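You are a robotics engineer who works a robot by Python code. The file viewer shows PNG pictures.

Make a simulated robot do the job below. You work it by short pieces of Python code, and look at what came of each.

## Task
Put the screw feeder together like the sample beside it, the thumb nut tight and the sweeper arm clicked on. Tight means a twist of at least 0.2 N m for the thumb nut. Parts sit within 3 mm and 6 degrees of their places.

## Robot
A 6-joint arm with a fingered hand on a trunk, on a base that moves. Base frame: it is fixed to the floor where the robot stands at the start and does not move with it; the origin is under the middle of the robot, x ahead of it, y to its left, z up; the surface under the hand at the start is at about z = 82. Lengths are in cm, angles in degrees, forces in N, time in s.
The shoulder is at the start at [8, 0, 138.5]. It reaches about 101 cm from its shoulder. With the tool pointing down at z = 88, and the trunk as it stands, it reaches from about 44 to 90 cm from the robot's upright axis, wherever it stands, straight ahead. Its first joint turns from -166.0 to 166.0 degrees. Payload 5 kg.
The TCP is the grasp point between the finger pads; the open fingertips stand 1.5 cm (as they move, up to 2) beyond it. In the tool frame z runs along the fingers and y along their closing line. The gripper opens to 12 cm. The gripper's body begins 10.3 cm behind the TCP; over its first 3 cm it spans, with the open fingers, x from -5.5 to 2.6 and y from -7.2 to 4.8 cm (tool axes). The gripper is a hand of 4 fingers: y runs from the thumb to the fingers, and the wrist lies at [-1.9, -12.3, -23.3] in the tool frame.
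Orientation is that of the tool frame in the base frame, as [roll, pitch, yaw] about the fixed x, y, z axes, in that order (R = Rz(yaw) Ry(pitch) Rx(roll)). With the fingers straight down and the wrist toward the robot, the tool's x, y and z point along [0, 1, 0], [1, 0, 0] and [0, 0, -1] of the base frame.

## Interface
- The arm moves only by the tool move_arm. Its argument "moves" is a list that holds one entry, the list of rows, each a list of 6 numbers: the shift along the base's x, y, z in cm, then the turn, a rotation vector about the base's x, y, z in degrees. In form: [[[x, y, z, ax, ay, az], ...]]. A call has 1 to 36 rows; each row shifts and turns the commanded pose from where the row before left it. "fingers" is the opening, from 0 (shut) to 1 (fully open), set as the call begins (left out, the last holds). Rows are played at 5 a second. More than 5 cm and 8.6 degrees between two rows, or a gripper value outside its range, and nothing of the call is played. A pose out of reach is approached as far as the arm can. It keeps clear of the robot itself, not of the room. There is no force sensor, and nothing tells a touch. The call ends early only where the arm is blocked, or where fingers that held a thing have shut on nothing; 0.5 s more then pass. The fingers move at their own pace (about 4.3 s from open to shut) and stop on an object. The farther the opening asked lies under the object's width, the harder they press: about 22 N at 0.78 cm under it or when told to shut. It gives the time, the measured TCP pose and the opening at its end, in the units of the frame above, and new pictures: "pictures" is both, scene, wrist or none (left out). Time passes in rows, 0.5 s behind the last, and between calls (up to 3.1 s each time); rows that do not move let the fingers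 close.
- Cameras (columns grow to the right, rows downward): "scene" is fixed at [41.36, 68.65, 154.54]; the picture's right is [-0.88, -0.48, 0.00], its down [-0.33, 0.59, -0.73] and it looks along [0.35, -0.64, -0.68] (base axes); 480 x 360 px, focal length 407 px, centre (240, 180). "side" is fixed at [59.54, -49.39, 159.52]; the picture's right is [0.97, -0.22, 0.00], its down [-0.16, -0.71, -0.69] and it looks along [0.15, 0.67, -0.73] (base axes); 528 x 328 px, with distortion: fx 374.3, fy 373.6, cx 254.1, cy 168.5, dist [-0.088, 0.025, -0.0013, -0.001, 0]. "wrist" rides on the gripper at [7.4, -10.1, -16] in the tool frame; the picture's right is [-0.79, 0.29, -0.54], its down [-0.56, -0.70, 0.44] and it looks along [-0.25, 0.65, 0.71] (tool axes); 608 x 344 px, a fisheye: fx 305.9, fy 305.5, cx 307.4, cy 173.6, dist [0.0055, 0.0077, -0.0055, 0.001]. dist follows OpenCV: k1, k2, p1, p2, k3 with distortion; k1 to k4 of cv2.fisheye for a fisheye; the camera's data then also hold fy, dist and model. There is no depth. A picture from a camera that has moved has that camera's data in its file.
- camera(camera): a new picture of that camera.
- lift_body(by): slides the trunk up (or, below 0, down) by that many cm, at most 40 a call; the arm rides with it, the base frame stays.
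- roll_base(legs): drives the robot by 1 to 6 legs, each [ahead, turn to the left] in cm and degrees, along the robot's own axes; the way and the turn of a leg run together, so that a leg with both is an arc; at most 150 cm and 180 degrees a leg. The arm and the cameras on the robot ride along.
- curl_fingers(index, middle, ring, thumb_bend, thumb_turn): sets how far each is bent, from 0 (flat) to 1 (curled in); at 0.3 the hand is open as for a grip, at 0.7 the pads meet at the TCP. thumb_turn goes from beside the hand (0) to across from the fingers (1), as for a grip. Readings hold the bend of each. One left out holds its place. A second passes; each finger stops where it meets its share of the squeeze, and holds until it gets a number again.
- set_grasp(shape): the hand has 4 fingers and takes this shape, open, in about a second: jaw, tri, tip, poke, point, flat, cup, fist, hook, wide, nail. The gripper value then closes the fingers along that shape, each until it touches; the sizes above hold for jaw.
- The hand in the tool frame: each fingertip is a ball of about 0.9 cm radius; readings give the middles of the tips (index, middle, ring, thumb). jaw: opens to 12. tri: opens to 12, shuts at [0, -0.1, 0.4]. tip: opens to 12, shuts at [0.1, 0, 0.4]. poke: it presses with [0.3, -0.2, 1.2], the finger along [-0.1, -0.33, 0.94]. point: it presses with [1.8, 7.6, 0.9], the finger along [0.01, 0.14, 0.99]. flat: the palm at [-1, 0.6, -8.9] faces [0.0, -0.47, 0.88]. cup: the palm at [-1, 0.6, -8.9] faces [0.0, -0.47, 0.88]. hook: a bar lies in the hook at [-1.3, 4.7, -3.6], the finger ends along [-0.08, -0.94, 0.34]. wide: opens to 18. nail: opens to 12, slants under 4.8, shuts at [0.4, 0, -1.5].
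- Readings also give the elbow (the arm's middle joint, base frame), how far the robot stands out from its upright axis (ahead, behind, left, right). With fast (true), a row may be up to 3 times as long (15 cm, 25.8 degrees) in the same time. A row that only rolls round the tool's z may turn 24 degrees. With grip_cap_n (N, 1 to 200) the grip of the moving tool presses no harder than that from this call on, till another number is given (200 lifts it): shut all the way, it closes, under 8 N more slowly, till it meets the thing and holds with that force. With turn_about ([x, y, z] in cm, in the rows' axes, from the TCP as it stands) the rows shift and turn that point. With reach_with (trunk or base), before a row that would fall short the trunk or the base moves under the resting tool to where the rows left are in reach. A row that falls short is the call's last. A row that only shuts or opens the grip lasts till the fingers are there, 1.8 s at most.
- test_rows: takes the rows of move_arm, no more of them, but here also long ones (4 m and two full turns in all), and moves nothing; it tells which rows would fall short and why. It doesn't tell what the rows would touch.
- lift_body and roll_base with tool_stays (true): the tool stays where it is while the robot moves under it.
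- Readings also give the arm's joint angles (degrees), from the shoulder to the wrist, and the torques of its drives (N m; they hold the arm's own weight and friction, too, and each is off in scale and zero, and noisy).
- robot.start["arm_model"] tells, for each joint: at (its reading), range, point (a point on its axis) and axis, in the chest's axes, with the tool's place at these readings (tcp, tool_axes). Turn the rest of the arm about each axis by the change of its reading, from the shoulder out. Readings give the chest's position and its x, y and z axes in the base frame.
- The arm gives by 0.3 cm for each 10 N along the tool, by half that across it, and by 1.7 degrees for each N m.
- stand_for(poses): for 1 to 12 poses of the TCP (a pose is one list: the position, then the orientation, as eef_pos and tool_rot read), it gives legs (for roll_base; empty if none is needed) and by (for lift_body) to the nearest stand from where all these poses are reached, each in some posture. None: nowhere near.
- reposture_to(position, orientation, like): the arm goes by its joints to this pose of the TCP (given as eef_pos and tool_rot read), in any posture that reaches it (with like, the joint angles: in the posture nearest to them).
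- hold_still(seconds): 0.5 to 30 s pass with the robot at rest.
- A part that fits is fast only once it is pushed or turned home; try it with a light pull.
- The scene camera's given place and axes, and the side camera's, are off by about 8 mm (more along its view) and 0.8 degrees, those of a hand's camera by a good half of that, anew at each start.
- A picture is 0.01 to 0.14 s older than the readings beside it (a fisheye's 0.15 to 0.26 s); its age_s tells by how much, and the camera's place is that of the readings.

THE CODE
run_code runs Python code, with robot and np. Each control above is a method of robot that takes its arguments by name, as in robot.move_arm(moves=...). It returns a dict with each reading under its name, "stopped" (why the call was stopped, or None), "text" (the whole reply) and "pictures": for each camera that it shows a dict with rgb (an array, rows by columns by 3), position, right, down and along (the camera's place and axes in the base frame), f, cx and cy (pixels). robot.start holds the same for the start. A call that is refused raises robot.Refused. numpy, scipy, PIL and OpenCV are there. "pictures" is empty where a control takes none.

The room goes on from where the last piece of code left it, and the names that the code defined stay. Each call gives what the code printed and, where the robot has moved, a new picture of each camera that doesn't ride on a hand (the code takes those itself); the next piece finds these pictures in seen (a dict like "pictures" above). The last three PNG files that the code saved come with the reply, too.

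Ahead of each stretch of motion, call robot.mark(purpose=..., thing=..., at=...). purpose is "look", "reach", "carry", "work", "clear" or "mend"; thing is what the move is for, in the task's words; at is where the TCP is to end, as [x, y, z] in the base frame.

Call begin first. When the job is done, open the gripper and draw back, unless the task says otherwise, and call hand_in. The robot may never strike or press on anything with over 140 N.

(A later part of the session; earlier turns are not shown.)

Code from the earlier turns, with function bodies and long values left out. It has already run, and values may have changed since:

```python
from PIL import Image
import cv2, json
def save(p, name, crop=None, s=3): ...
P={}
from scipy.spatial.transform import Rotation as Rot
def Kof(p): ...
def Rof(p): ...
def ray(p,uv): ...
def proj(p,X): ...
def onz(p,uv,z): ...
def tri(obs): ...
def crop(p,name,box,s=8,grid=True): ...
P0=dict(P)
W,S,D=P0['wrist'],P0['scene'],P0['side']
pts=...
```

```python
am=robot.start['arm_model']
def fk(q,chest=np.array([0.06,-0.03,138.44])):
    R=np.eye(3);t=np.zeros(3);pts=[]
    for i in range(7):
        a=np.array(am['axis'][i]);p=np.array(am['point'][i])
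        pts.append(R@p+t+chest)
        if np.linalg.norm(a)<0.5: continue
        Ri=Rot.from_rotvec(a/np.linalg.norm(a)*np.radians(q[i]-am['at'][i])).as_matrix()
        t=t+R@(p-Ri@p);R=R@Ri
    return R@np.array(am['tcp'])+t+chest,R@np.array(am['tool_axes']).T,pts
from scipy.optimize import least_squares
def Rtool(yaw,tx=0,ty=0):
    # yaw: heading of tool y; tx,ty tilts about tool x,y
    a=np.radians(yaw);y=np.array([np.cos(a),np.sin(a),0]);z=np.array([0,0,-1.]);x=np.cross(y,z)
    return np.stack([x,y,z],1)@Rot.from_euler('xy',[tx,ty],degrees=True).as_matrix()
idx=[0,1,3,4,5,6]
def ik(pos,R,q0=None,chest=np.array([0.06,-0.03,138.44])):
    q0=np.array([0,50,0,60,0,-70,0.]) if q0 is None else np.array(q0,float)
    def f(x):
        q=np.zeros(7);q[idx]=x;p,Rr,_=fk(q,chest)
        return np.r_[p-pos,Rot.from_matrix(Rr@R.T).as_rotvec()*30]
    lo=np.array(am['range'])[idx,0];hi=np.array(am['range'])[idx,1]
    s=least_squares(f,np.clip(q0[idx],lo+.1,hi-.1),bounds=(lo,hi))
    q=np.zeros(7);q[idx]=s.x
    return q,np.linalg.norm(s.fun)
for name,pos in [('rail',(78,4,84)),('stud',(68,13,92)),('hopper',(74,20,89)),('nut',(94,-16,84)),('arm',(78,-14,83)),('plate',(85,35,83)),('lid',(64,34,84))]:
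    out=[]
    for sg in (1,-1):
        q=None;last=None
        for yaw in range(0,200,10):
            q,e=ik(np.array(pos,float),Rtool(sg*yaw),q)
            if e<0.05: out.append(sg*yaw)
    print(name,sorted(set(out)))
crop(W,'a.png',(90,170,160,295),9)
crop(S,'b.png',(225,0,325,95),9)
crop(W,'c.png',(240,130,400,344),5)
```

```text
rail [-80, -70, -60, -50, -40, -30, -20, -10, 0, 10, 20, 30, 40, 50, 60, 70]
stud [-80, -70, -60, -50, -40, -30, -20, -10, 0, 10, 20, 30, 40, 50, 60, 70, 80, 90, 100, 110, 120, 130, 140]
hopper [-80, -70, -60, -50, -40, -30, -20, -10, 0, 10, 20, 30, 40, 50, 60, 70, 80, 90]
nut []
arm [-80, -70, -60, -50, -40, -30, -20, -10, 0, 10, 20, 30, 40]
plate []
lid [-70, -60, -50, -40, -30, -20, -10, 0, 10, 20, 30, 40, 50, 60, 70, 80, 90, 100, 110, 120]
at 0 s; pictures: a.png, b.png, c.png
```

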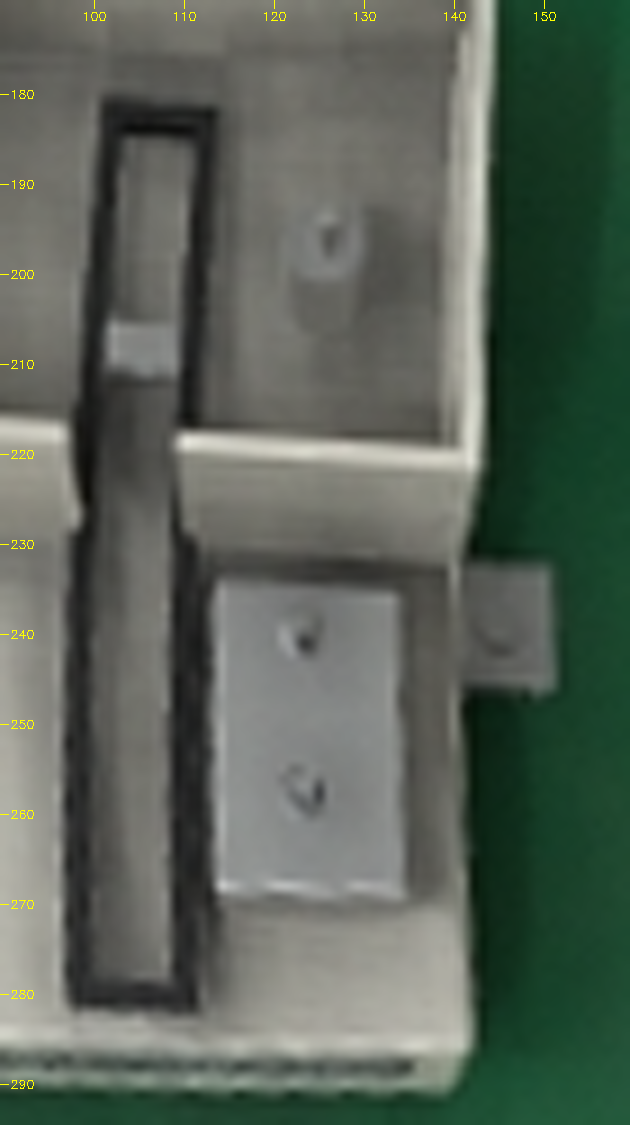

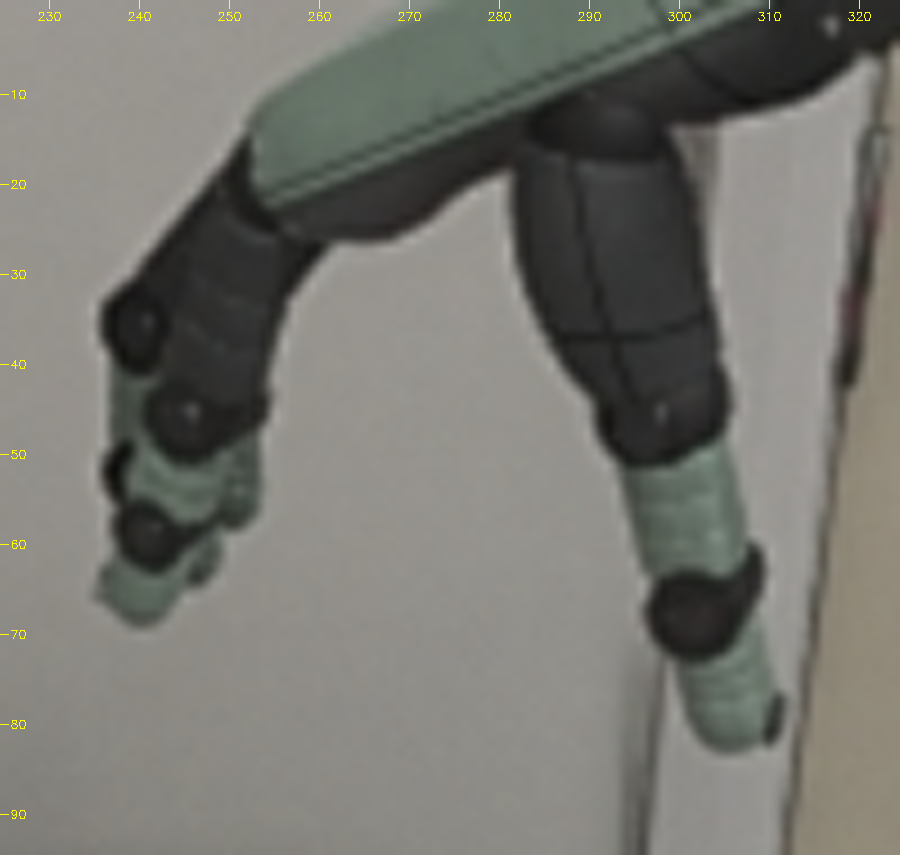

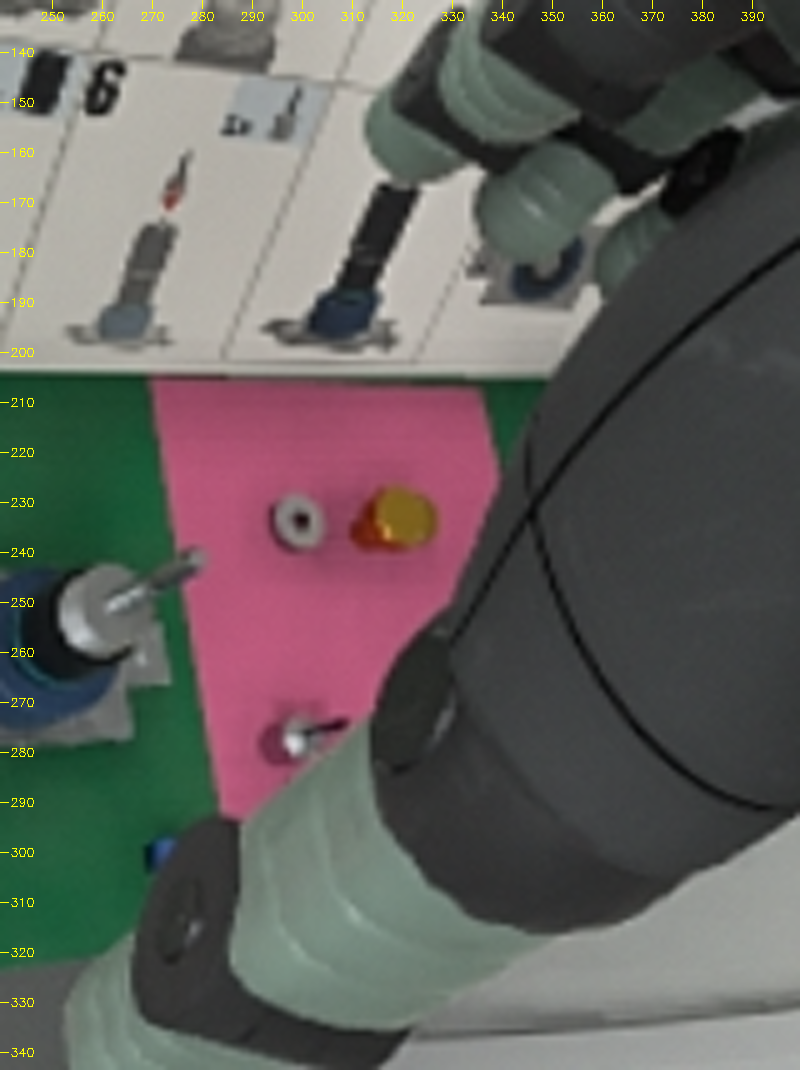

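```python
def corr(p,x):
    R=Rof(p).T; q=dict(p)
    R2=R@Rot.from_rotvec(np.radians(x[3:6])).as_matrix()
    q['position']=p['position']+R@x[:3]; q['right'],q['down'],q['along']=R2.T
    return q
PIC={'w0':W,'S':S,'D':D}
OBS={}
nm={id(W):'w0',id(S):'S',id(D):'D'}
for k,o in pts.items(): OBS[k]={nm[id(p)]:uv for p,uv in o}
OBS['h1']={'w0':(95.6,111.4),'S':(124,264.8),'D':(286,131.2)}
OBS['h2']={'w0':(88.9,120.8),'S':(134.3,267.6),'D':(279.2,133.2)}
OBS['boardTL']={'w0':(226,31),'S':(121,120),'D':(343.5,88.3)}
OBS['boardBL']={'w0':(181.5,202),'D':(295,192)}
OBS['blkFR']={'w0':(134.5,268.8),'S':(260,203),'D':(235.3,181.7)}
OBS['blkFL']={'w0':(113.3,268.4),'S':(261,213),'D':(227,175.5)}
OBS['blkBR']={'w0':(134,235.5),'S':(238.7,203.8),'D':(248.7,172)}
OBS['blkBL']={'w0':(113.5,234),'S':(239.3,213.8),'D':(240.7,166.3)}
OBS['key']={'w0':(105.3,208.2),'S':(220,223.8)}
OBS['post']={'w0':(126,194.5),'S':(213.3,206.5)}
OBS['stud']={'w0':(122.5,256.3),'S':(254.7,204.6)}
OBS['chBR']={'w0':(113.6,181.6),'S':(200.7,221.8),'D':(262.3,153.2)}
OBS['chFL']={'w0':(97,281.3),'S':(269,226),'D':(216.5,179)}
def pose_of(r): return np.array(r['eef_pos']),Rot.from_euler('xyz',r['tool_rot'],degrees=True).as_matrix()
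p0,R0=pose_of(robot.start);ft=np.array(robot.start['fingertips'])@R0.T+p0
KN=[('S',ft[3],(306.3,79),1.),('S',ft[0],(241,64.5),1.),('D',ft[3],(215.5,122.5),1.),('D',ft[0],(297.5,122.5),1.),('w0',ft[0],(322.5,156.5),2.),('w0',ft[1],(344.5,172),2.)]
for c,X,uv,s in KN: print(c,proj(PIC[c],X),uv)
def BA(verbose=True):
    global CAM,XP,CX
    wn=[k for k in PIC if k[0]=='w']; names=[k for k in OBS if len(OBS[k])>1]
    X0=np.array([tri([(PIC[c],uv) for c,uv in OBS[k].items()])[0] for k in names])
    n0=18+6*len(wn)
    def cams(x):
        C={'S':corr(PIC['S'],x[:6]),'D':corr(PIC['D'],x[6:12])}
        for i,k in enumerate(wn): C[k]=corr(PIC[k],x[12:18]+x[18+6*i:24+6*i])
        return C
    byc={c:[(i,OBS[k][c]) for i,k in enumerate(names) if c in OBS[k]] for c in PIC}
    def f(x):
        C=cams(x);X=x[n0:].reshape(-1,3);r=[]
        for c,l in byc.items():
            if l: r.append(((proj(C[c],X[[i for i,_ in l]])-np.array([u for _,u in l]))/0.5).ravel())
        for c,Xk,uv,s in KN: r.append((proj(C[c],Xk)-uv)/s)
        r.append(x[:12]/np.tile([.5,.5,.9,.5,.5,.5],2)); r.append(x[12:18]/np.array([.3,.3,.45,.3,.3,.3]))
        r.append(x[18:n0]/np.tile([.04,.04,.04,.08,.08,.08],len(wn)))
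        return np.concatenate(r)
    s=least_squares(f,np.r_[np.zeros(n0),X0.ravel()],loss='soft_l1',f_scale=2)
    CAM=cams(s.x);XP=dict(zip(names,s.x[n0:].reshape(-1,3)));CX=s.x[:18].reshape(3,6)
    cov=np.linalg.inv(s.jac.T@s.jac)
    print(CX,'\nsd',np.sqrt(np.diag(cov))[12:18]);print(s.x[18:n0].reshape(-1,6))
    if verbose:
        for k in names: print(k,XP[k],{c:tuple(np.round(proj(CAM[c],XP[k])-uv,1).tolist()) for c,uv in OBS[k].items()})
BA()
```

```text
S [303.66  69.97] (306.3, 79)
S [237.85  56.79] (241, 64.5)
D [217.42 121.55] (215.5, 122.5)
D [291.11 108.7 ] (297.5, 122.5)
w0 [319.72 163.03] (322.5, 156.5)
w0 [341.65 179.05] (344.5, 172)
[[-0.21 -0.37  0.1   0.94 -0.19  0.22]
 [ 0.1  -0.42  0.39  0.07 -0.05 -0.54]
 [-0.15  0.36  0.39 -0.09 -0.26  0.08]] 
sd [0.14 0.14 0.22 0.23 0.23 0.22]
[[-0.    0.01  0.   -0.01 -0.02  0.01]]
A [75.75 26.84 93.94] {'w0': (0.1, -0.2), 'S': (0.3, 0.2), 'D': (0.0, 0.0)}
B [81.56 17.82 94.01] {'w0': (0.0, 0.1), 'S': (0.0, 0.1), 'D': (0.1, -0.2)}
C [74.16 13.1  93.85] {'w0': (0.1, 0.3), 'S': (-0.2, 0.2), 'D': (0.1, -0.4)}
D [68.42 22.16 93.78] {'w0': (-0.2, -0.1), 'S': (-0.0, -0.1), 'D': (0.1, 0.3)}
E [61.89 17.89 88.87] {'w0': (0.1, 0.0), 'S': (-0.1, 0.0), 'D': (-0.1, -0.1)}
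F [67.68  8.92 88.77] {'w0': (0.1, 0.7), 'S': (-0.9, 0.2), 'D': (0.1, -0.4)}
railend [81.85  6.13 85.34] {'w0': (0.1, -0.2), 'S': (0.1, 0.1), 'D': (-0.2, 0.1)}
railyel [70.13 -0.33 85.75] {'w0': (-0.2, 0.3), 'S': (-0.0, -0.1), 'D': (0.4, -0.1)}
nut [ 93.79 -15.46  85.68] {'w0': (-0.3, -0.1), 'S': (0.2, -0.3), 'D': (0.1, 0.1)}
washer [ 92.16 -12.11  83.81] {'w0': (0.3, -0.0), 'S': (-0.1, 0.3), 'D': (-0.1, -0.0)}
lidknob [64.47 32.84 85.31] {'w0': (-0.0, -0.2), 'S': (0.2, 0.0), 'D': (0.1, 0.1)}
spindle [81.09 -4.06 97.16] {'w0': (-0.3, -0.1), 'S': (-0.0, -0.5), 'D': (-0.1, 0.3)}
matc [ 77.21 -15.31  83.15] {'S': (-0.0, -0.0), 'D': (-0.0, 0.0)}
hub [ 78.71 -15.44  84.45] {'S': (0.1, 0.1), 'D': (0.1, -0.0)}
armtip [ 76.85 -11.34  84.26] {'S': (0.2, 0.1), 'D': (0.2, -0.1)}
mat2 [55.49 18.63 83.12] {'S': (-0.8, -0.2), 'D': (-0.4, 0.2), 'w0': (-0.1, 0.2)}
h1 [88.93 34.52 83.85] {'w0': (-0.1, 0.1), 'S': (-0.1, -0.1), 'D': (0.1, -0.0)}
h2 [86.54 34.03 83.83] {'w0': (-0.0, -0.0), 'S': (-0.1, -0.1), 'D': (-0.1, 0.1)}
boardTL [ 96.91  18.91 108.96] {'w0': (-0.5, 0.3), 'S': (-0.2, -1.0), 'D': (0.2, 0.2)}
boardBL [84.51 10.63 83.6 ] {'w0': (0.1, -0.1), 'D': (-0.2, 0.1)}
blkFR [68.74 10.89 91.25] {'w0': (0.0, -0.0), 'S': (-0.2, -0.1), 'D': (-0.2, 0.1)}
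blkFL [67.17 13.36 91.15] {'w0': (-0.1, -0.2), 'S': (0.2, -0.1), 'D': (0.0, 0.3)}
blkBR [72.64 13.35 91.26] {'w0': (0.1, -0.2), 'S': (0.3, 0.1), 'D': (-0.1, 0.1)}
blkBL [71.13 15.84 91.14] {'w0': (0.0, -0.1), 'S': (0.2, 0.1), 'D': (0.1, -0.0)}
key [73.87 19.26 89.78] {'w0': (0.2, -0.4), 'S': (0.6, 0.2)}
post [76.6  17.47 92.16] {'w0': (0.1, -0.2), 'S': (0.3, 0.1)}
stud [69.01 12.99 92.48] {'w0': (-0.0, 0.1), 'S': (-0.2, -0.1)}
chBR [77.94 20.74 89.75] {'w0': (0.1, -0.0), 'S': (0.1, 0.1), 'D': (0.0, -0.1)}
chFL [64.6  14.51 89.38] {'w0': (0.2, -0.1), 'S': (0.3, 0.2), 'D': (-0.0, -0.2)}
at 0 s; pictures: none, as the robot has not moved
```

```python
print(proj(D,ft),proj(S,ft),proj(W,ft))
KN=[('S',ft[3],(306.3,79),2.),('S',ft[0],(241,64.5),2.),('D',ft[3],(215.5,122.5),3.),('D',ft[2],(297.5,122.5),2.),('w0',ft[0],(322.5,156.5),3.),('w0',ft[1],(344.5,172),3.)]
BA(False);print(XP['matc'],XP['mat2'])
need=[('rail',(78,4,84),-61),('railup',(74,18,99),-58),('plateA',(88,31,83),101),('plateAup',(85,30,98),90),('plateA2',(69,15,98),-58),
('plateB',(88,31,83),-79),('plateB2',(69,15,92),122),('plateB2up',(69,15,98),122),('nut',(94,-16,84),0),('nutup',(90,-14,103),0),('arm',(78,-14,83),24),('armup',(76,18,100),32),('lid',(64,33,84),32),('lidup',(68,28,100),32),
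('st-60',(69,13,94),-60),('st0',(69,13,94),0),('st0up',(69,13,99),20),('st60',(69,13,94),60),('st120',(69,13,94),120)]
def ikc(pos,yaw,ch):
    q=None
    for y in np.linspace(0,yaw,int(abs(yaw)/25)+2): q,e=ik(np.array(pos,float),Rtool(y),q,ch)
    return q,e
for bx,by,bz in [(12,0,0),(16,0,0),(20,0,0),(16,5,0),(20,5,0),(16,0,6),(20,0,6),(20,5,6),(20,10,6),(22,0,10)]:
    ch=np.array([bx,by,138.44+bz])
    print((bx,by,bz),[(n,round(e,1)) for n,p,y in need for q,e in [ikc(p,y,ch)] if e>0.05])
ch=np.array([20,0,138.44+3])
for n,p,y in need:
    q,e=ikc(p,y,ch);print(n,q,round(e,1),fk(q,ch)[2][3])
```

```text
[[291.11 108.7 ]
 [295.42 116.94]
 [299.81 121.84]
 [217.42 121.55]] [[237.85  56.79]
 [243.09  52.48]
 [247.43  46.06]
 [303.66  69.97]] [[319.72 163.03]
 [341.65 179.05]
 [364.22 189.1 ]
 [269.12 335.92]]
[[-0.31 -0.22 -0.39  0.9  -0.19  0.33]
 [ 0.34 -0.11 -0.33  0.02 -0.04 -0.4 ]
 [-0.1   0.34  0.52 -0.22 -0.18  0.09]] 
sd [0.15 0.16 0.27 0.24 0.23 0.22]
[[-0.    0.01  0.   -0.01 -0.01  0.01]]
[ 77.41 -15.75  82.5 ] [55.5 18.6 82.5]
(12, 0, 0) [('railup', np.float64(1.4)), ('plateA', np.float64(4.9)), ('plateA2', np.float64(2.6)), ('plateB', np.float64(6.2)), ('plateB2', np.float64(4.8)), ('plateB2up', np.float64(8.3)), ('st-60', np.float64(0.6)), ('st120', np.float64(6.3))]
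(16, 0, 0) [('railup', np.float64(3.1)), ('plateA', np.float64(2.2)), ('plateA2', np.float64(4.0)), ('plateB', np.float64(3.9)), ('plateB2', np.float64(6.2)), ('plateB2up', np.float64(9.6)), ('st-60', np.float64(2.0)), ('st120', np.float64(7.6))]
(20, 0, 0) [('railup', np.float64(4.6)), ('plateA2', np.float64(5.3)), ('plateB', np.float64(1.6)), ('plateB2', np.float64(7.1)), ('plateB2up', np.float64(10.4)), ('st-60', np.float64(3.2)), ('st120', np.float64(8.5))]
(16, 5, 0) [('railup', np.float64(2.4)), ('plateA', np.float64(1.3)), ('plateA2', np.float64(3.0)), ('plateB', np.float64(1.9)), ('plateB2', np.float64(8.0)), ('plateB2up', np.float64(11.5)), ('st-60', np.float64(0.9)), ('st120', np.float64(9.4))]
(20, 5, 0) [('railup', np.float64(3.8)), ('plateA2', np.float64(4.1)), ('plateB2', np.float64(9.0)), ('plateB2up', np.float64(12.4)), ('st-60', np.float64(2.0)), ('st120', np.float64(10.4))]
(16, 0, 6) [('plateA', np.float64(4.3)), ('plateA2', np.float64(0.8)), ('plateB', np.float64(5.9)), ('plateB2', np.float64(2.4)), ('plateB2up', np.float64(6.2)), ('st120', np.float64(4.0))]
(20, 0, 6) [('railup', np.float64(1.5)), ('plateA', np.float64(1.6)), ('plateA2', np.float64(2.1)), ('plateB', np.float64(3.7)), ('plateB2', np.float64(3.4)), ('plateB2up', np.float64(7.1)), ('st120', np.float64(5.0))]
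(20, 5, 6) [('railup', np.float64(0.7)), ('plateA', np.float64(0.8)), ('plateA2', np.float64(1.0)), ('plateB', np.float64(1.7)), ('plateB2', np.float64(5.3)), ('plateB2up', np.float64(9.0)), ('st120', np.float64(6.8))]
(20, 10, 6) [('plateA', np.float64(0.2)), ('plateB2', np.float64(7.0)), ('plateB2up', np.float64(10.8)), ('st120', np.float64(8.6))]
(22, 0, 10) [('railup', np.float64(0.1)), ('plateA', np.float64(2.0)), ('plateA2', np.float64(0.6)), ('plateB', np.float64(4.2)), ('plateB2', np.float64(1.3)), ('plateB2up', np.float64(5.0)), ('st120', np.float64(2.9))]
rail [-18.06   9.81   0.    95.6  -36.43 -95.87  72.08] 0.0 [ 38.21   3.33 101.99]
railup [ -35.5    16.99    0.    108.35  -43.81 -115.     69.04] 3.1 [ 40.69   9.06 103.65]
plateA [-16.77  56.85   0.    11.92  39.65 -69.19 -98.87] 0.5 [ 62.65  10.44 122.43]
plateAup [-16.72  38.91   0.    73.    35.59 -97.9  -63.77] 0.0 [ 55.37   8.22 112.2 ]
plateA2 [ -35.81    7.95    0.    118.48  -43.98 -115.     68.6 ] 3.7 [ 35.67   5.54 101.66]
plateB [-37.27  57.69   0.    11.92 -32.51 -85.18 123.04] 2.6 [ 57.02  22.09 122.96]
plateB2 [  -7.4    15.95    0.     95.52   40.4  -115.    -95.31] 5.3 [ 42.78   1.92 103.37]
plateB2up [  -7.5    15.9     0.    102.55   43.99 -115.    -89.22] 8.8 [ 42.74   1.94 103.36]
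nut [ 18.47  27.83   0.    68.73  12.52 -61.6  -20.97] 0.0 [ 49.27  -7.11 107.26]
nutup [ 17.77  29.44   0.    99.6   10.6  -93.32 -13.74] 0.0 [ 50.25  -7.14 107.9 ]
arm [ 27.69   9.82   0.    93.89  28.65 -80.04 -50.71] 0.0 [ 37.52  -5.01 102.  ]
armup [-14.29  12.59   0.   121.22  10.65 -98.01 -12.81] 0.0 [ 40.25   3.12 102.56]
lid [-43.02  -1.43   0.   109.13  -6.97 -71.34  11.08] 0.0 [ 30.08   1.95 100.65]
lidup [-32.94   8.58   0.   126.91  -0.57 -98.51   0.66] 0.0 [ 36.3    5.38 101.77]
st-60 [ -33.9     6.59    0.    115.48  -42.41 -115.     72.07] 1.6 [ 35.07   4.75 101.45]
st0 [-21.05  -4.11   0.   129.89 -12.48 -90.66  16.94] 0.0 [ 28.87   0.34 100.56]
st0up [-13.03   0.65   0.   134.82   4.24 -98.65  -4.94] 0.0 [ 32.21   0.97 100.78]
st60 [  -2.17    3.66    0.    121.15   31.28 -101.13  -45.09] 0.0 [ 34.45   0.24 101.07]
st120 [  -4.98   14.77    0.     99.24   41.48 -115.    -93.61] 6.8 [ 42.06   1.22 103.07]
at 0 s; pictures: none, as the robot has not moved
```

```python
need=[('rail',(78,4,85),-61),('railup0',(78,5,99),-61),('railup',(74,18,99),-58),('plateA',(88.3,31.5,83.5),101),('plateAup',(85,30,98),90),('plateA2',(69,15,98),-58),
('nut',(94,-16,85),0),('nutup',(90,-14,103),0),('arm',(78,-14,83.5),24),('armup',(76,18,100),32),('lid',(64,33,84),32),('lidup',(68,28,100),32)]
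for L,T,bz in [(22,30,4),(22,40,4),(22,50,4),(24,50,5),(26,50,6),(26,60,6),(28,50,8),(28,60,8)]:
    a=np.radians(T);b=np.array([np.sin(a),1-np.cos(a)])*L/a;sh=b+8*np.array([np.cos(a),np.sin(a)])
    ch=np.array([sh[0]-8,sh[1],138.44+bz])
    res=[(n,)+ikc(p,y,ch) for n,p,y in need]
    rng=[y for y in range(-80,140,10) if ikc((69,13,94),y,ch)[1]<0.05]
    print((L,T,bz),b,sh,[(n,round(float(e),1)) for n,q,e in res if e>0.05],'minJ4',round(min(q[3] for n,q,e in res)),'J6',round(min(q[5] for n,q,e in res)),rng[0],rng[-1])
def rpy(R): return Rot.from_matrix(R).as_euler('xyz',degrees=True).tolist()
print(robot.stand_for(poses=[list(map(float,p))+rpy(Rtool(y)) for n,p,y in need])['text'])
```

```text
(22, 30, 4) [21.01  5.63] [27.94  9.63] [('railup', 0.8), ('plateA2', 0.8)] minJ4 26 J6 -115 -60 70
(22, 40, 4) [20.26  7.37] [26.38 12.51] [('plateA', 0.3)] minJ4 12 J6 -114 -70 70
(22, 50, 4) [19.31  9.01] [24.45 15.13] [('plateA', 1.5)] minJ4 12 J6 -112 -70 70
(24, 50, 5) [21.07  9.82] [26.21 15.95] [('plateA', 0.6)] minJ4 12 J6 -111 -70 70
(26, 50, 6) [22.82 10.64] [27.97 16.77] [] minJ4 22 J6 -110 -80 70
(26, 60, 6) [21.5  12.41] [25.5  19.34] [('plateA', 1.4), ('nut', 1.2)] minJ4 12 J6 -108 -80 70
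(28, 50, 8) [24.58 11.46] [29.72 17.59] [] minJ4 28 J6 -108 -80 70
(28, 60, 8) [23.16 13.37] [27.16 20.3 ] [('plateA', 1.1), ('nut', 1.4)] minJ4 12 J6 -105 -80 70
legs: None
by: None
at 0 s; pictures: scene, side
```

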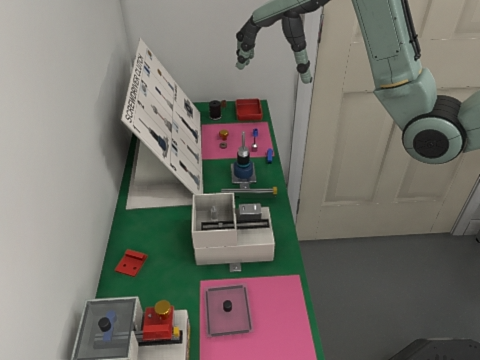

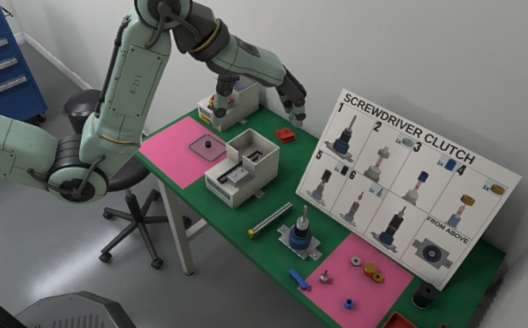

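```python
CMD=[np.array([71.59,1.37,118.09]),Rtool(0)]
LAST=robot.start
def show(r):
    global LAST
    LAST=r
    p,R=pose_of(r)
    print('t',r['time_s'],'stop',r['stopped'],'pos',p,'d',p-CMD[0],'drot',np.degrees(Rot.from_matrix(R@CMD[1].T).as_rotvec()),'w',r['width'])
    print('  q',r['joint angles'],'tq',r['joint torques'],'bend',r['bend'],'\n  tips',r['fingertips'],'chest',r['chest position'])
def rows_for(wps,step=4.0,astep=8.0,ease=True):
    # wps: list of (pos,R); evenly spaced rows along the polyline, eased at the ends
    Ps=[CMD[0]]+[np.array(w[0],float) for w in wps];Rs=[CMD[1]]+[w[1] for w in wps]
    rv=[Rot.from_matrix(Rs[i+1]@Rs[i].T).as_rotvec() for i in range(len(wps))]
    c=np.r_[0,np.cumsum([max(np.linalg.norm(Ps[i+1]-Ps[i])/step,np.degrees(np.linalg.norm(rv[i]))/astep,1e-6) for i in range(len(wps))])]
    if ease and c[-1]>2: n=int(np.ceil(c[-1]+1));w=np.ones(n);w[0]=w[-1]=0.5
    else: n=max(1,int(np.ceil(c[-1])));w=np.ones(n)
    ss=np.cumsum(w)/w.sum()*c[-1];rows=[];p,R=Ps[0],Rs[0]
    for s in ss:
        i=min(np.searchsorted(c,s-1e-9)-1,len(wps)-1);i=max(i,0);t=(s-c[i])/(c[i+1]-c[i])
        p2=Ps[i]+t*(Ps[i+1]-Ps[i]);R2=Rot.from_rotvec(rv[i]*t).as_matrix()@Rs[i]
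        rows.append(np.r_[p2-p,np.degrees(Rot.from_matrix(R2@R.T).as_rotvec())].tolist());p,R=p2,R2
    return rows
def go(wps,step=4.0,astep=8.0,ease=True,extra=0,quiet=False,**kw):
    global LAST
    rows=rows_for(wps,step,astep,ease)+[[0.]*6]*extra
    r=robot.move_arm(moves=[rows],**kw)
    CMD[0]=np.array(wps[-1][0],float);CMD[1]=wps[-1][1];LAST=r
    if not quiet or r['stopped']: show(r)
    if r['stopped']: print(r['text'])
    return r
def test(wps,**k): print(robot.test_rows(moves=[rows_for(wps,**k)])['text'])
POSE={}
def snap(name):
    r=robot.camera(camera='wrist');PIC[name]=r['pictures']['wrist'];POSE[name]=(pose_of(LAST),(CMD[0].copy(),CMD[1].copy()));return PIC[name]
robot.mark(purpose='reach',thing='rail',at=[77.8,3.9,84.5])
r=robot.set_grasp(shape='tip');show(r)
r=go([((73,7,105),Rtool(-8))],fingers=0.25)
print(r['text'])
save(snap('w1'),'a.png',s=2.5)
```

```text
t 0.9 stop None pos [ 71.57   1.37 118.1 ] d [-0.02  0.    0.01] drot [ 0.  -0.2 -0. ] w 11.59
  q [0.7, 46.1, 0.0, 106.3, 0.4, -115.2, -0.3] tq [-0.3, 26.29, 0.41, 5.32, -0.15, 1.26, 0.11] bend [0.32, 0.9, 0.94, 0.3, 0.97] 
  tips [[0.03, 6.36, 0.51], [-1.2, -0.49, -5.01], [-3.24, -0.83, -6.27], [-0.05, -7.01, 0.2]] chest [0.06, -0.03, 138.44]
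t 2.4 stop None pos [ 73.     7.02 104.97] d [ 0.    0.02 -0.03] drot [ 0.09 -0.11 -0.  ] w 4.09
  q [-7.4, 34.3, 0.0, 100.6, -9.3, -98.6, 11.1] tq [0.18, 24.25, 0.56, 7.55, -0.38, 1.15, 0.1] bend [0.57, 0.93, 0.95, 0.52, 1.0] 
  tips [[0.09, 2.77, 0.58], [-1.14, -0.52, -5.55], [-3.36, -0.81, -6.52], [0.02, -3.03, 0.36]] chest [0.07, -0.06, 138.44]
time_s: 2.4
eef_pos: [73.0, 7.02, 104.97]
tool_rot: [179.9, -0.1, 82.0]
width: 4.09
shape: tip
bend: [0.57, 0.93, 0.95, 0.52, 1.0]
fingertips: [[0.09, 2.77, 0.58], [-1.14, -0.52, -5.55], [-3.36, -0.81, -6.52], [0.02, -3.03, 0.36]]
joint angles: [-7.4, 34.3, 0.0, 100.6, -9.3, -98.6, 11.1]
joint torques: [0.18, 24.25, 0.56, 7.55, -0.38, 1.15, 0.1]
elbow: [34.09, 3.22, 107.08]
joints allow a turn about the tool's z of: [60.0, -100.0]
trunk travel left (down, up): [-66.5, 17.5]
robot x, y, heading: [-0.07, -0.13, 0.0]
stands out: [78.9, 29.6, 33.8, 33.8]
chest position: [0.07, -0.06, 138.44]
chest axes: [[1.0, 0.0, -0.0001], [0.0, 1.0, 0.0002], [0.0001, -0.0002, 1.0]]
at 3 s; pictures: scene, side, a.png
```

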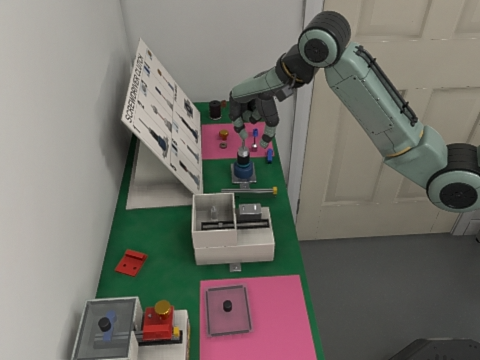

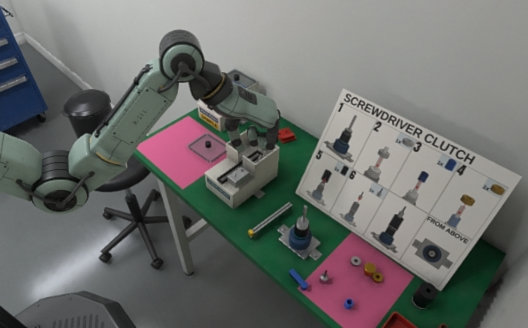

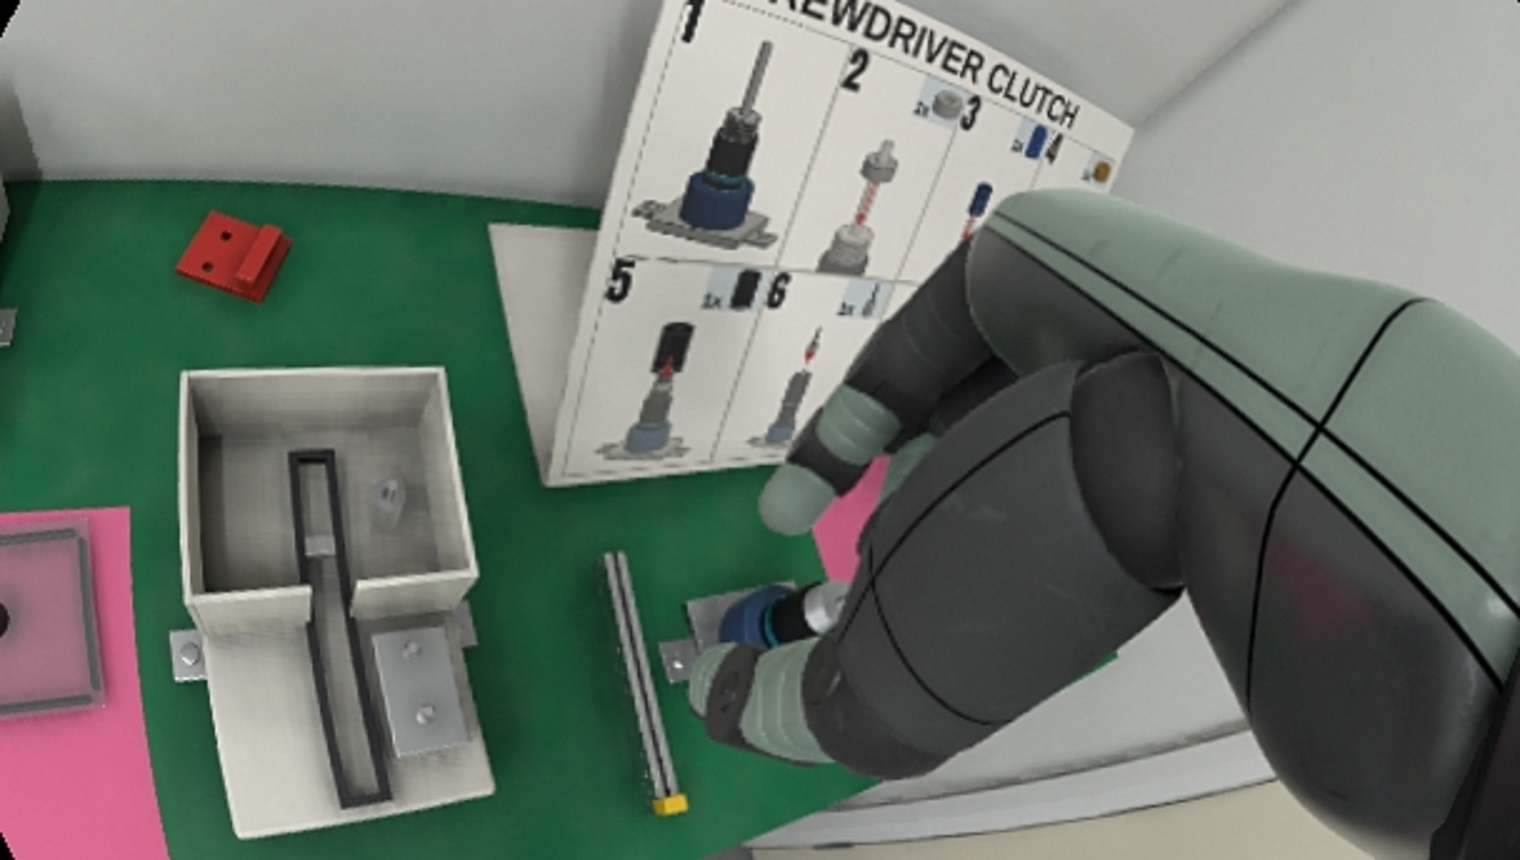

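```python
snap('w1')
crop(PIC['w1'],'a.png',(62,138,202,262),8)
crop(PIC['w1'],'b.png',(85,215,285,340),7)
crop(seen['scene'],'c.png',(215,55,315,165),9)
```

```text
at 3 s; pictures: a.png, b.png, c.png
```

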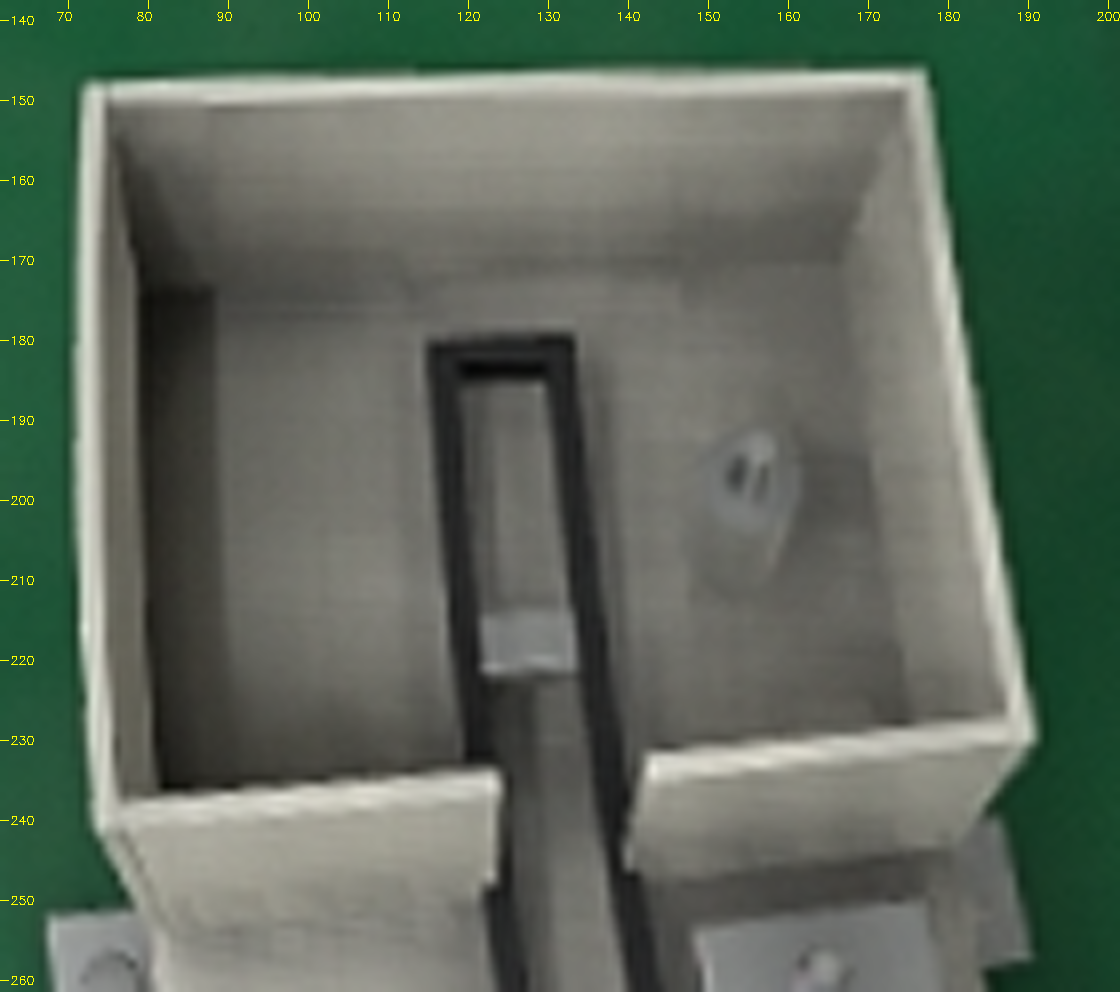

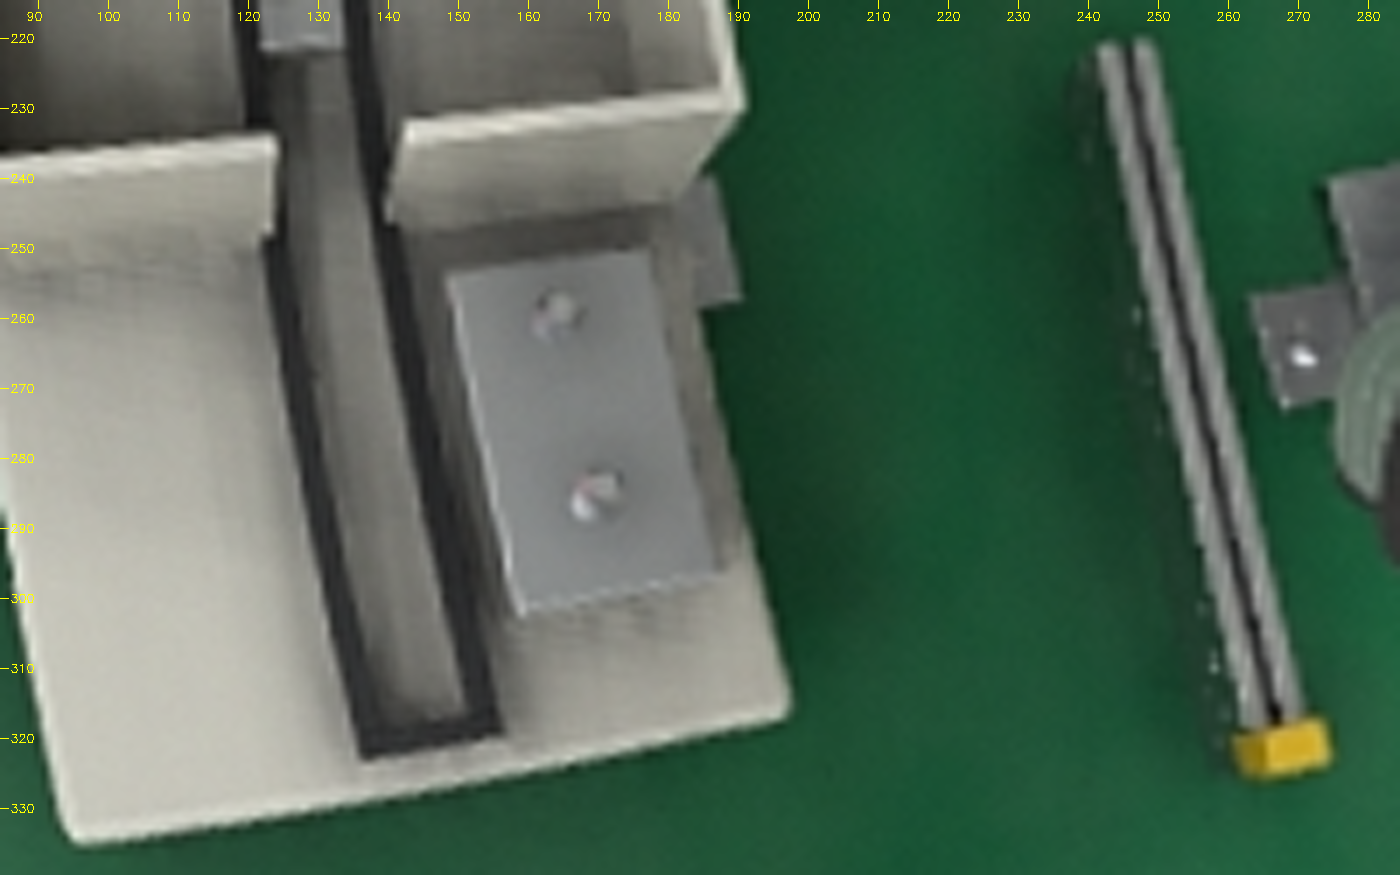

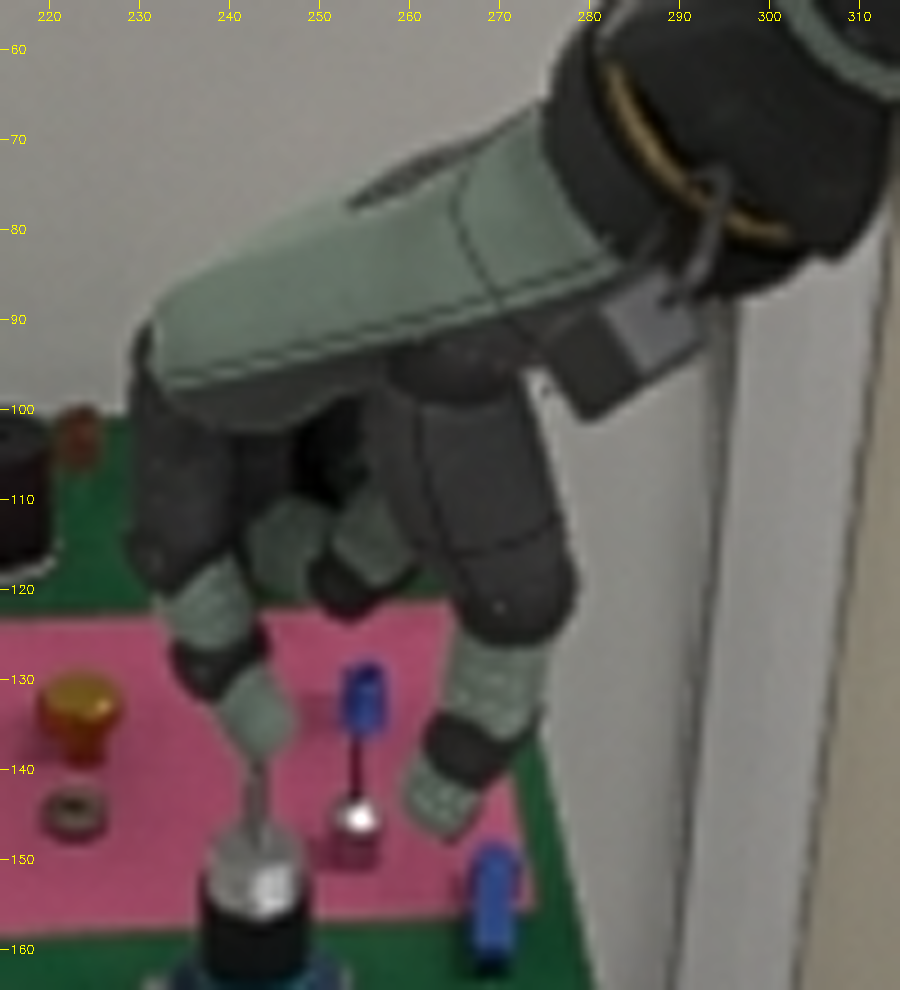

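```python
def add(c,d):
    for k,uv in d.items(): OBS.setdefault(k,{})[c]=uv
add('w1',{'A':(72,147.7),'B':(177.4,146.3),'C':(191,230.2),'D':(73.7,241.3),'E':(94.3,335.5),'F':(197.8,316.6),'blkFR':(187.3,296.5),'blkFL':(158.3,302.4),'blkBR':(177,250),'blkBL':(148.3,253.7),
 'key':(127.4,217.7),'post':(156.3,193),'stud':(170.6,283.7),'pin':(164.8,258.2),'chBR':(133.3,179.3),'chBL':(114.8,180.1),'chFL':(135.8,323),'chFR':(156.6,319.3),'railend':(245.3,220.5),'railyel':(269.6,321.1),
 'slotL':(124,236),'slotR':(142.3,234.3)})
add('w0',{'chBL':(101,180.6),'chFR':(111.8,282),'slotL':(97.3,218.7),'slotR':(109.2,219.6)})
p1,R1=pose_of(LAST);ft1=np.array(LAST['fingertips'])@R1.T+p1
print(proj(CAM['S'],ft1),proj(corr(PIC['w1'],CX[2]),ft1))
r=go([((75.5,7.5,99),Rtool(-35))],fingers=0.22)
save(snap('w2'),'a.png',s=2.5)
crop(PIC['w1'],'b.png',(62,78,126,128),14)
```

```text
[[241.12 134.82]
 [257.84 112.62]
 [265.41 104.18]
 [263.9  143.53]] [[313.93 203.51]
 [381.33 220.32]
 [422.52 239.14]
 [289.83 276.15]]
t 4.1 stop None pos [75.41  7.58 99.14] d [-0.09  0.08  0.14] drot [-0.05  0.28  0.2 ] w 2.48
  q [-12.9, 35.6, 0.0, 86.3, -26.5, -94.7, 39.0] tq [-0.2, 25.48, 0.89, 8.31, -1.05, 0.88, -0.01] bend [0.61, 0.93, 0.95, 0.62, 1.0] 
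  tips [[0.07, 2.19, 0.46], [-1.08, -0.31, -5.46], [-3.36, -0.81, -6.52], [0.0, -2.33, 0.44]] chest [0.07, 0.01, 138.44]
at 4 s; pictures: scene, side, a.png, b.png
```

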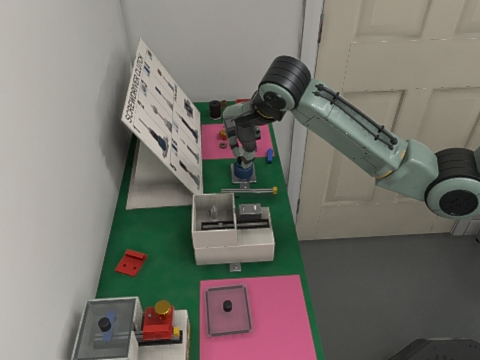

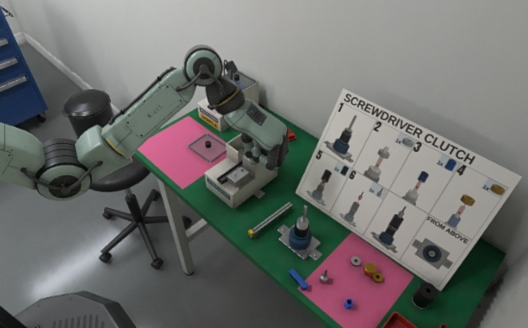

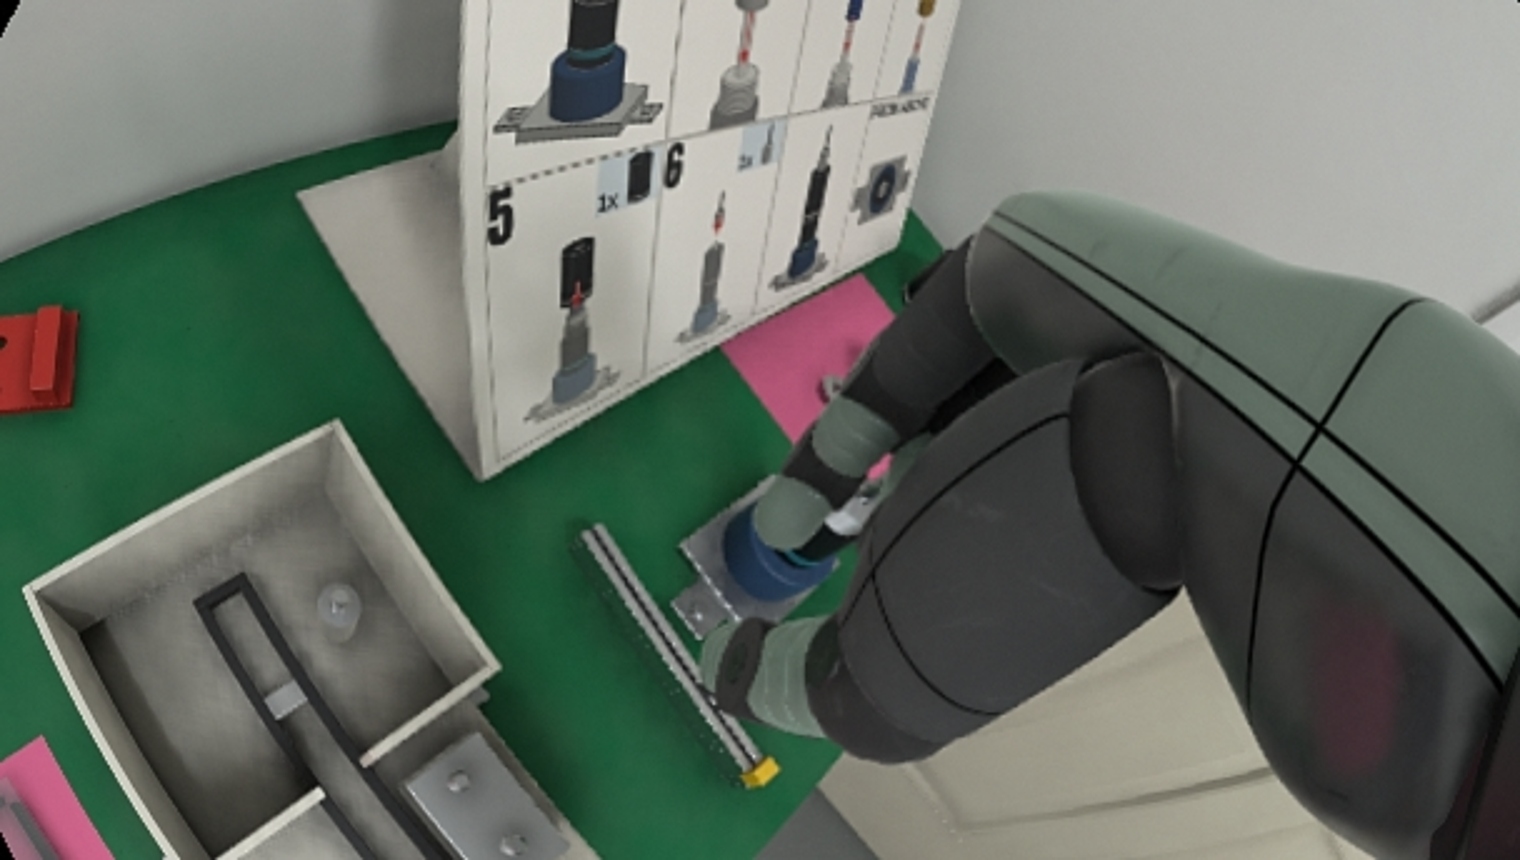

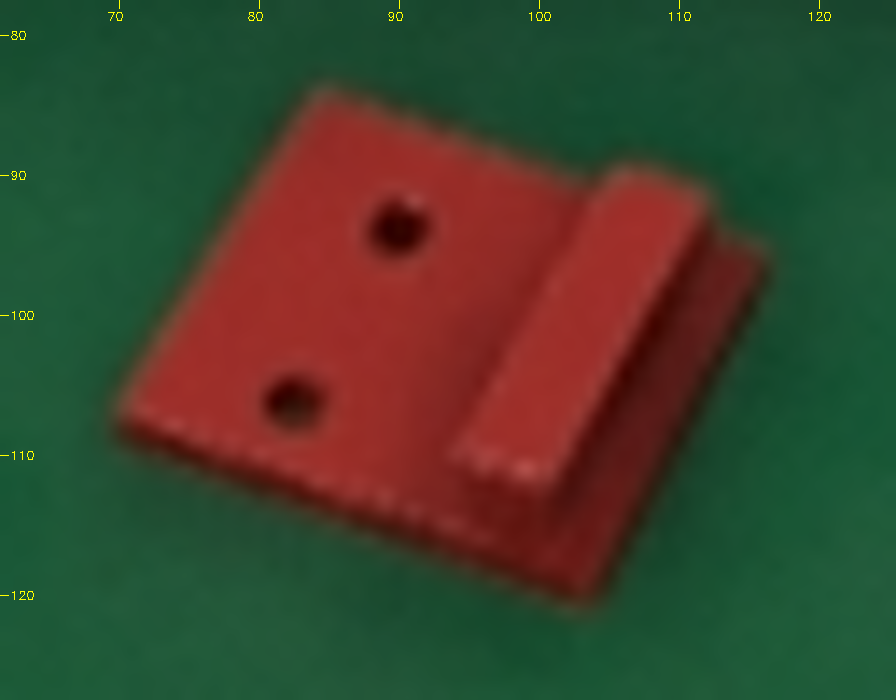

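```python
old=PIC['w2'];r=robot.camera(camera='wrist');print(r.keys(),r['text'])
snap('w2');print(old['position'],PIC['w2']['position'],old['along'],PIC['w2']['along'])
crop(PIC['w2'],'a.png',(0,160,160,300),8)
crop(PIC['w2'],'b.png',(110,250,240,344),9)
crop(PIC['w2'],'c.png',(180,180,330,325),8)
```

```text
dict_keys(['stopped', 'text', 'taken', 'pictures']) taken
[ 71.55  19.28 115.12] [ 71.55  19.28 115.12] [ 0.39 -0.58 -0.71] [ 0.39 -0.58 -0.71]
at 4 s; pictures: a.png, b.png, c.png
```

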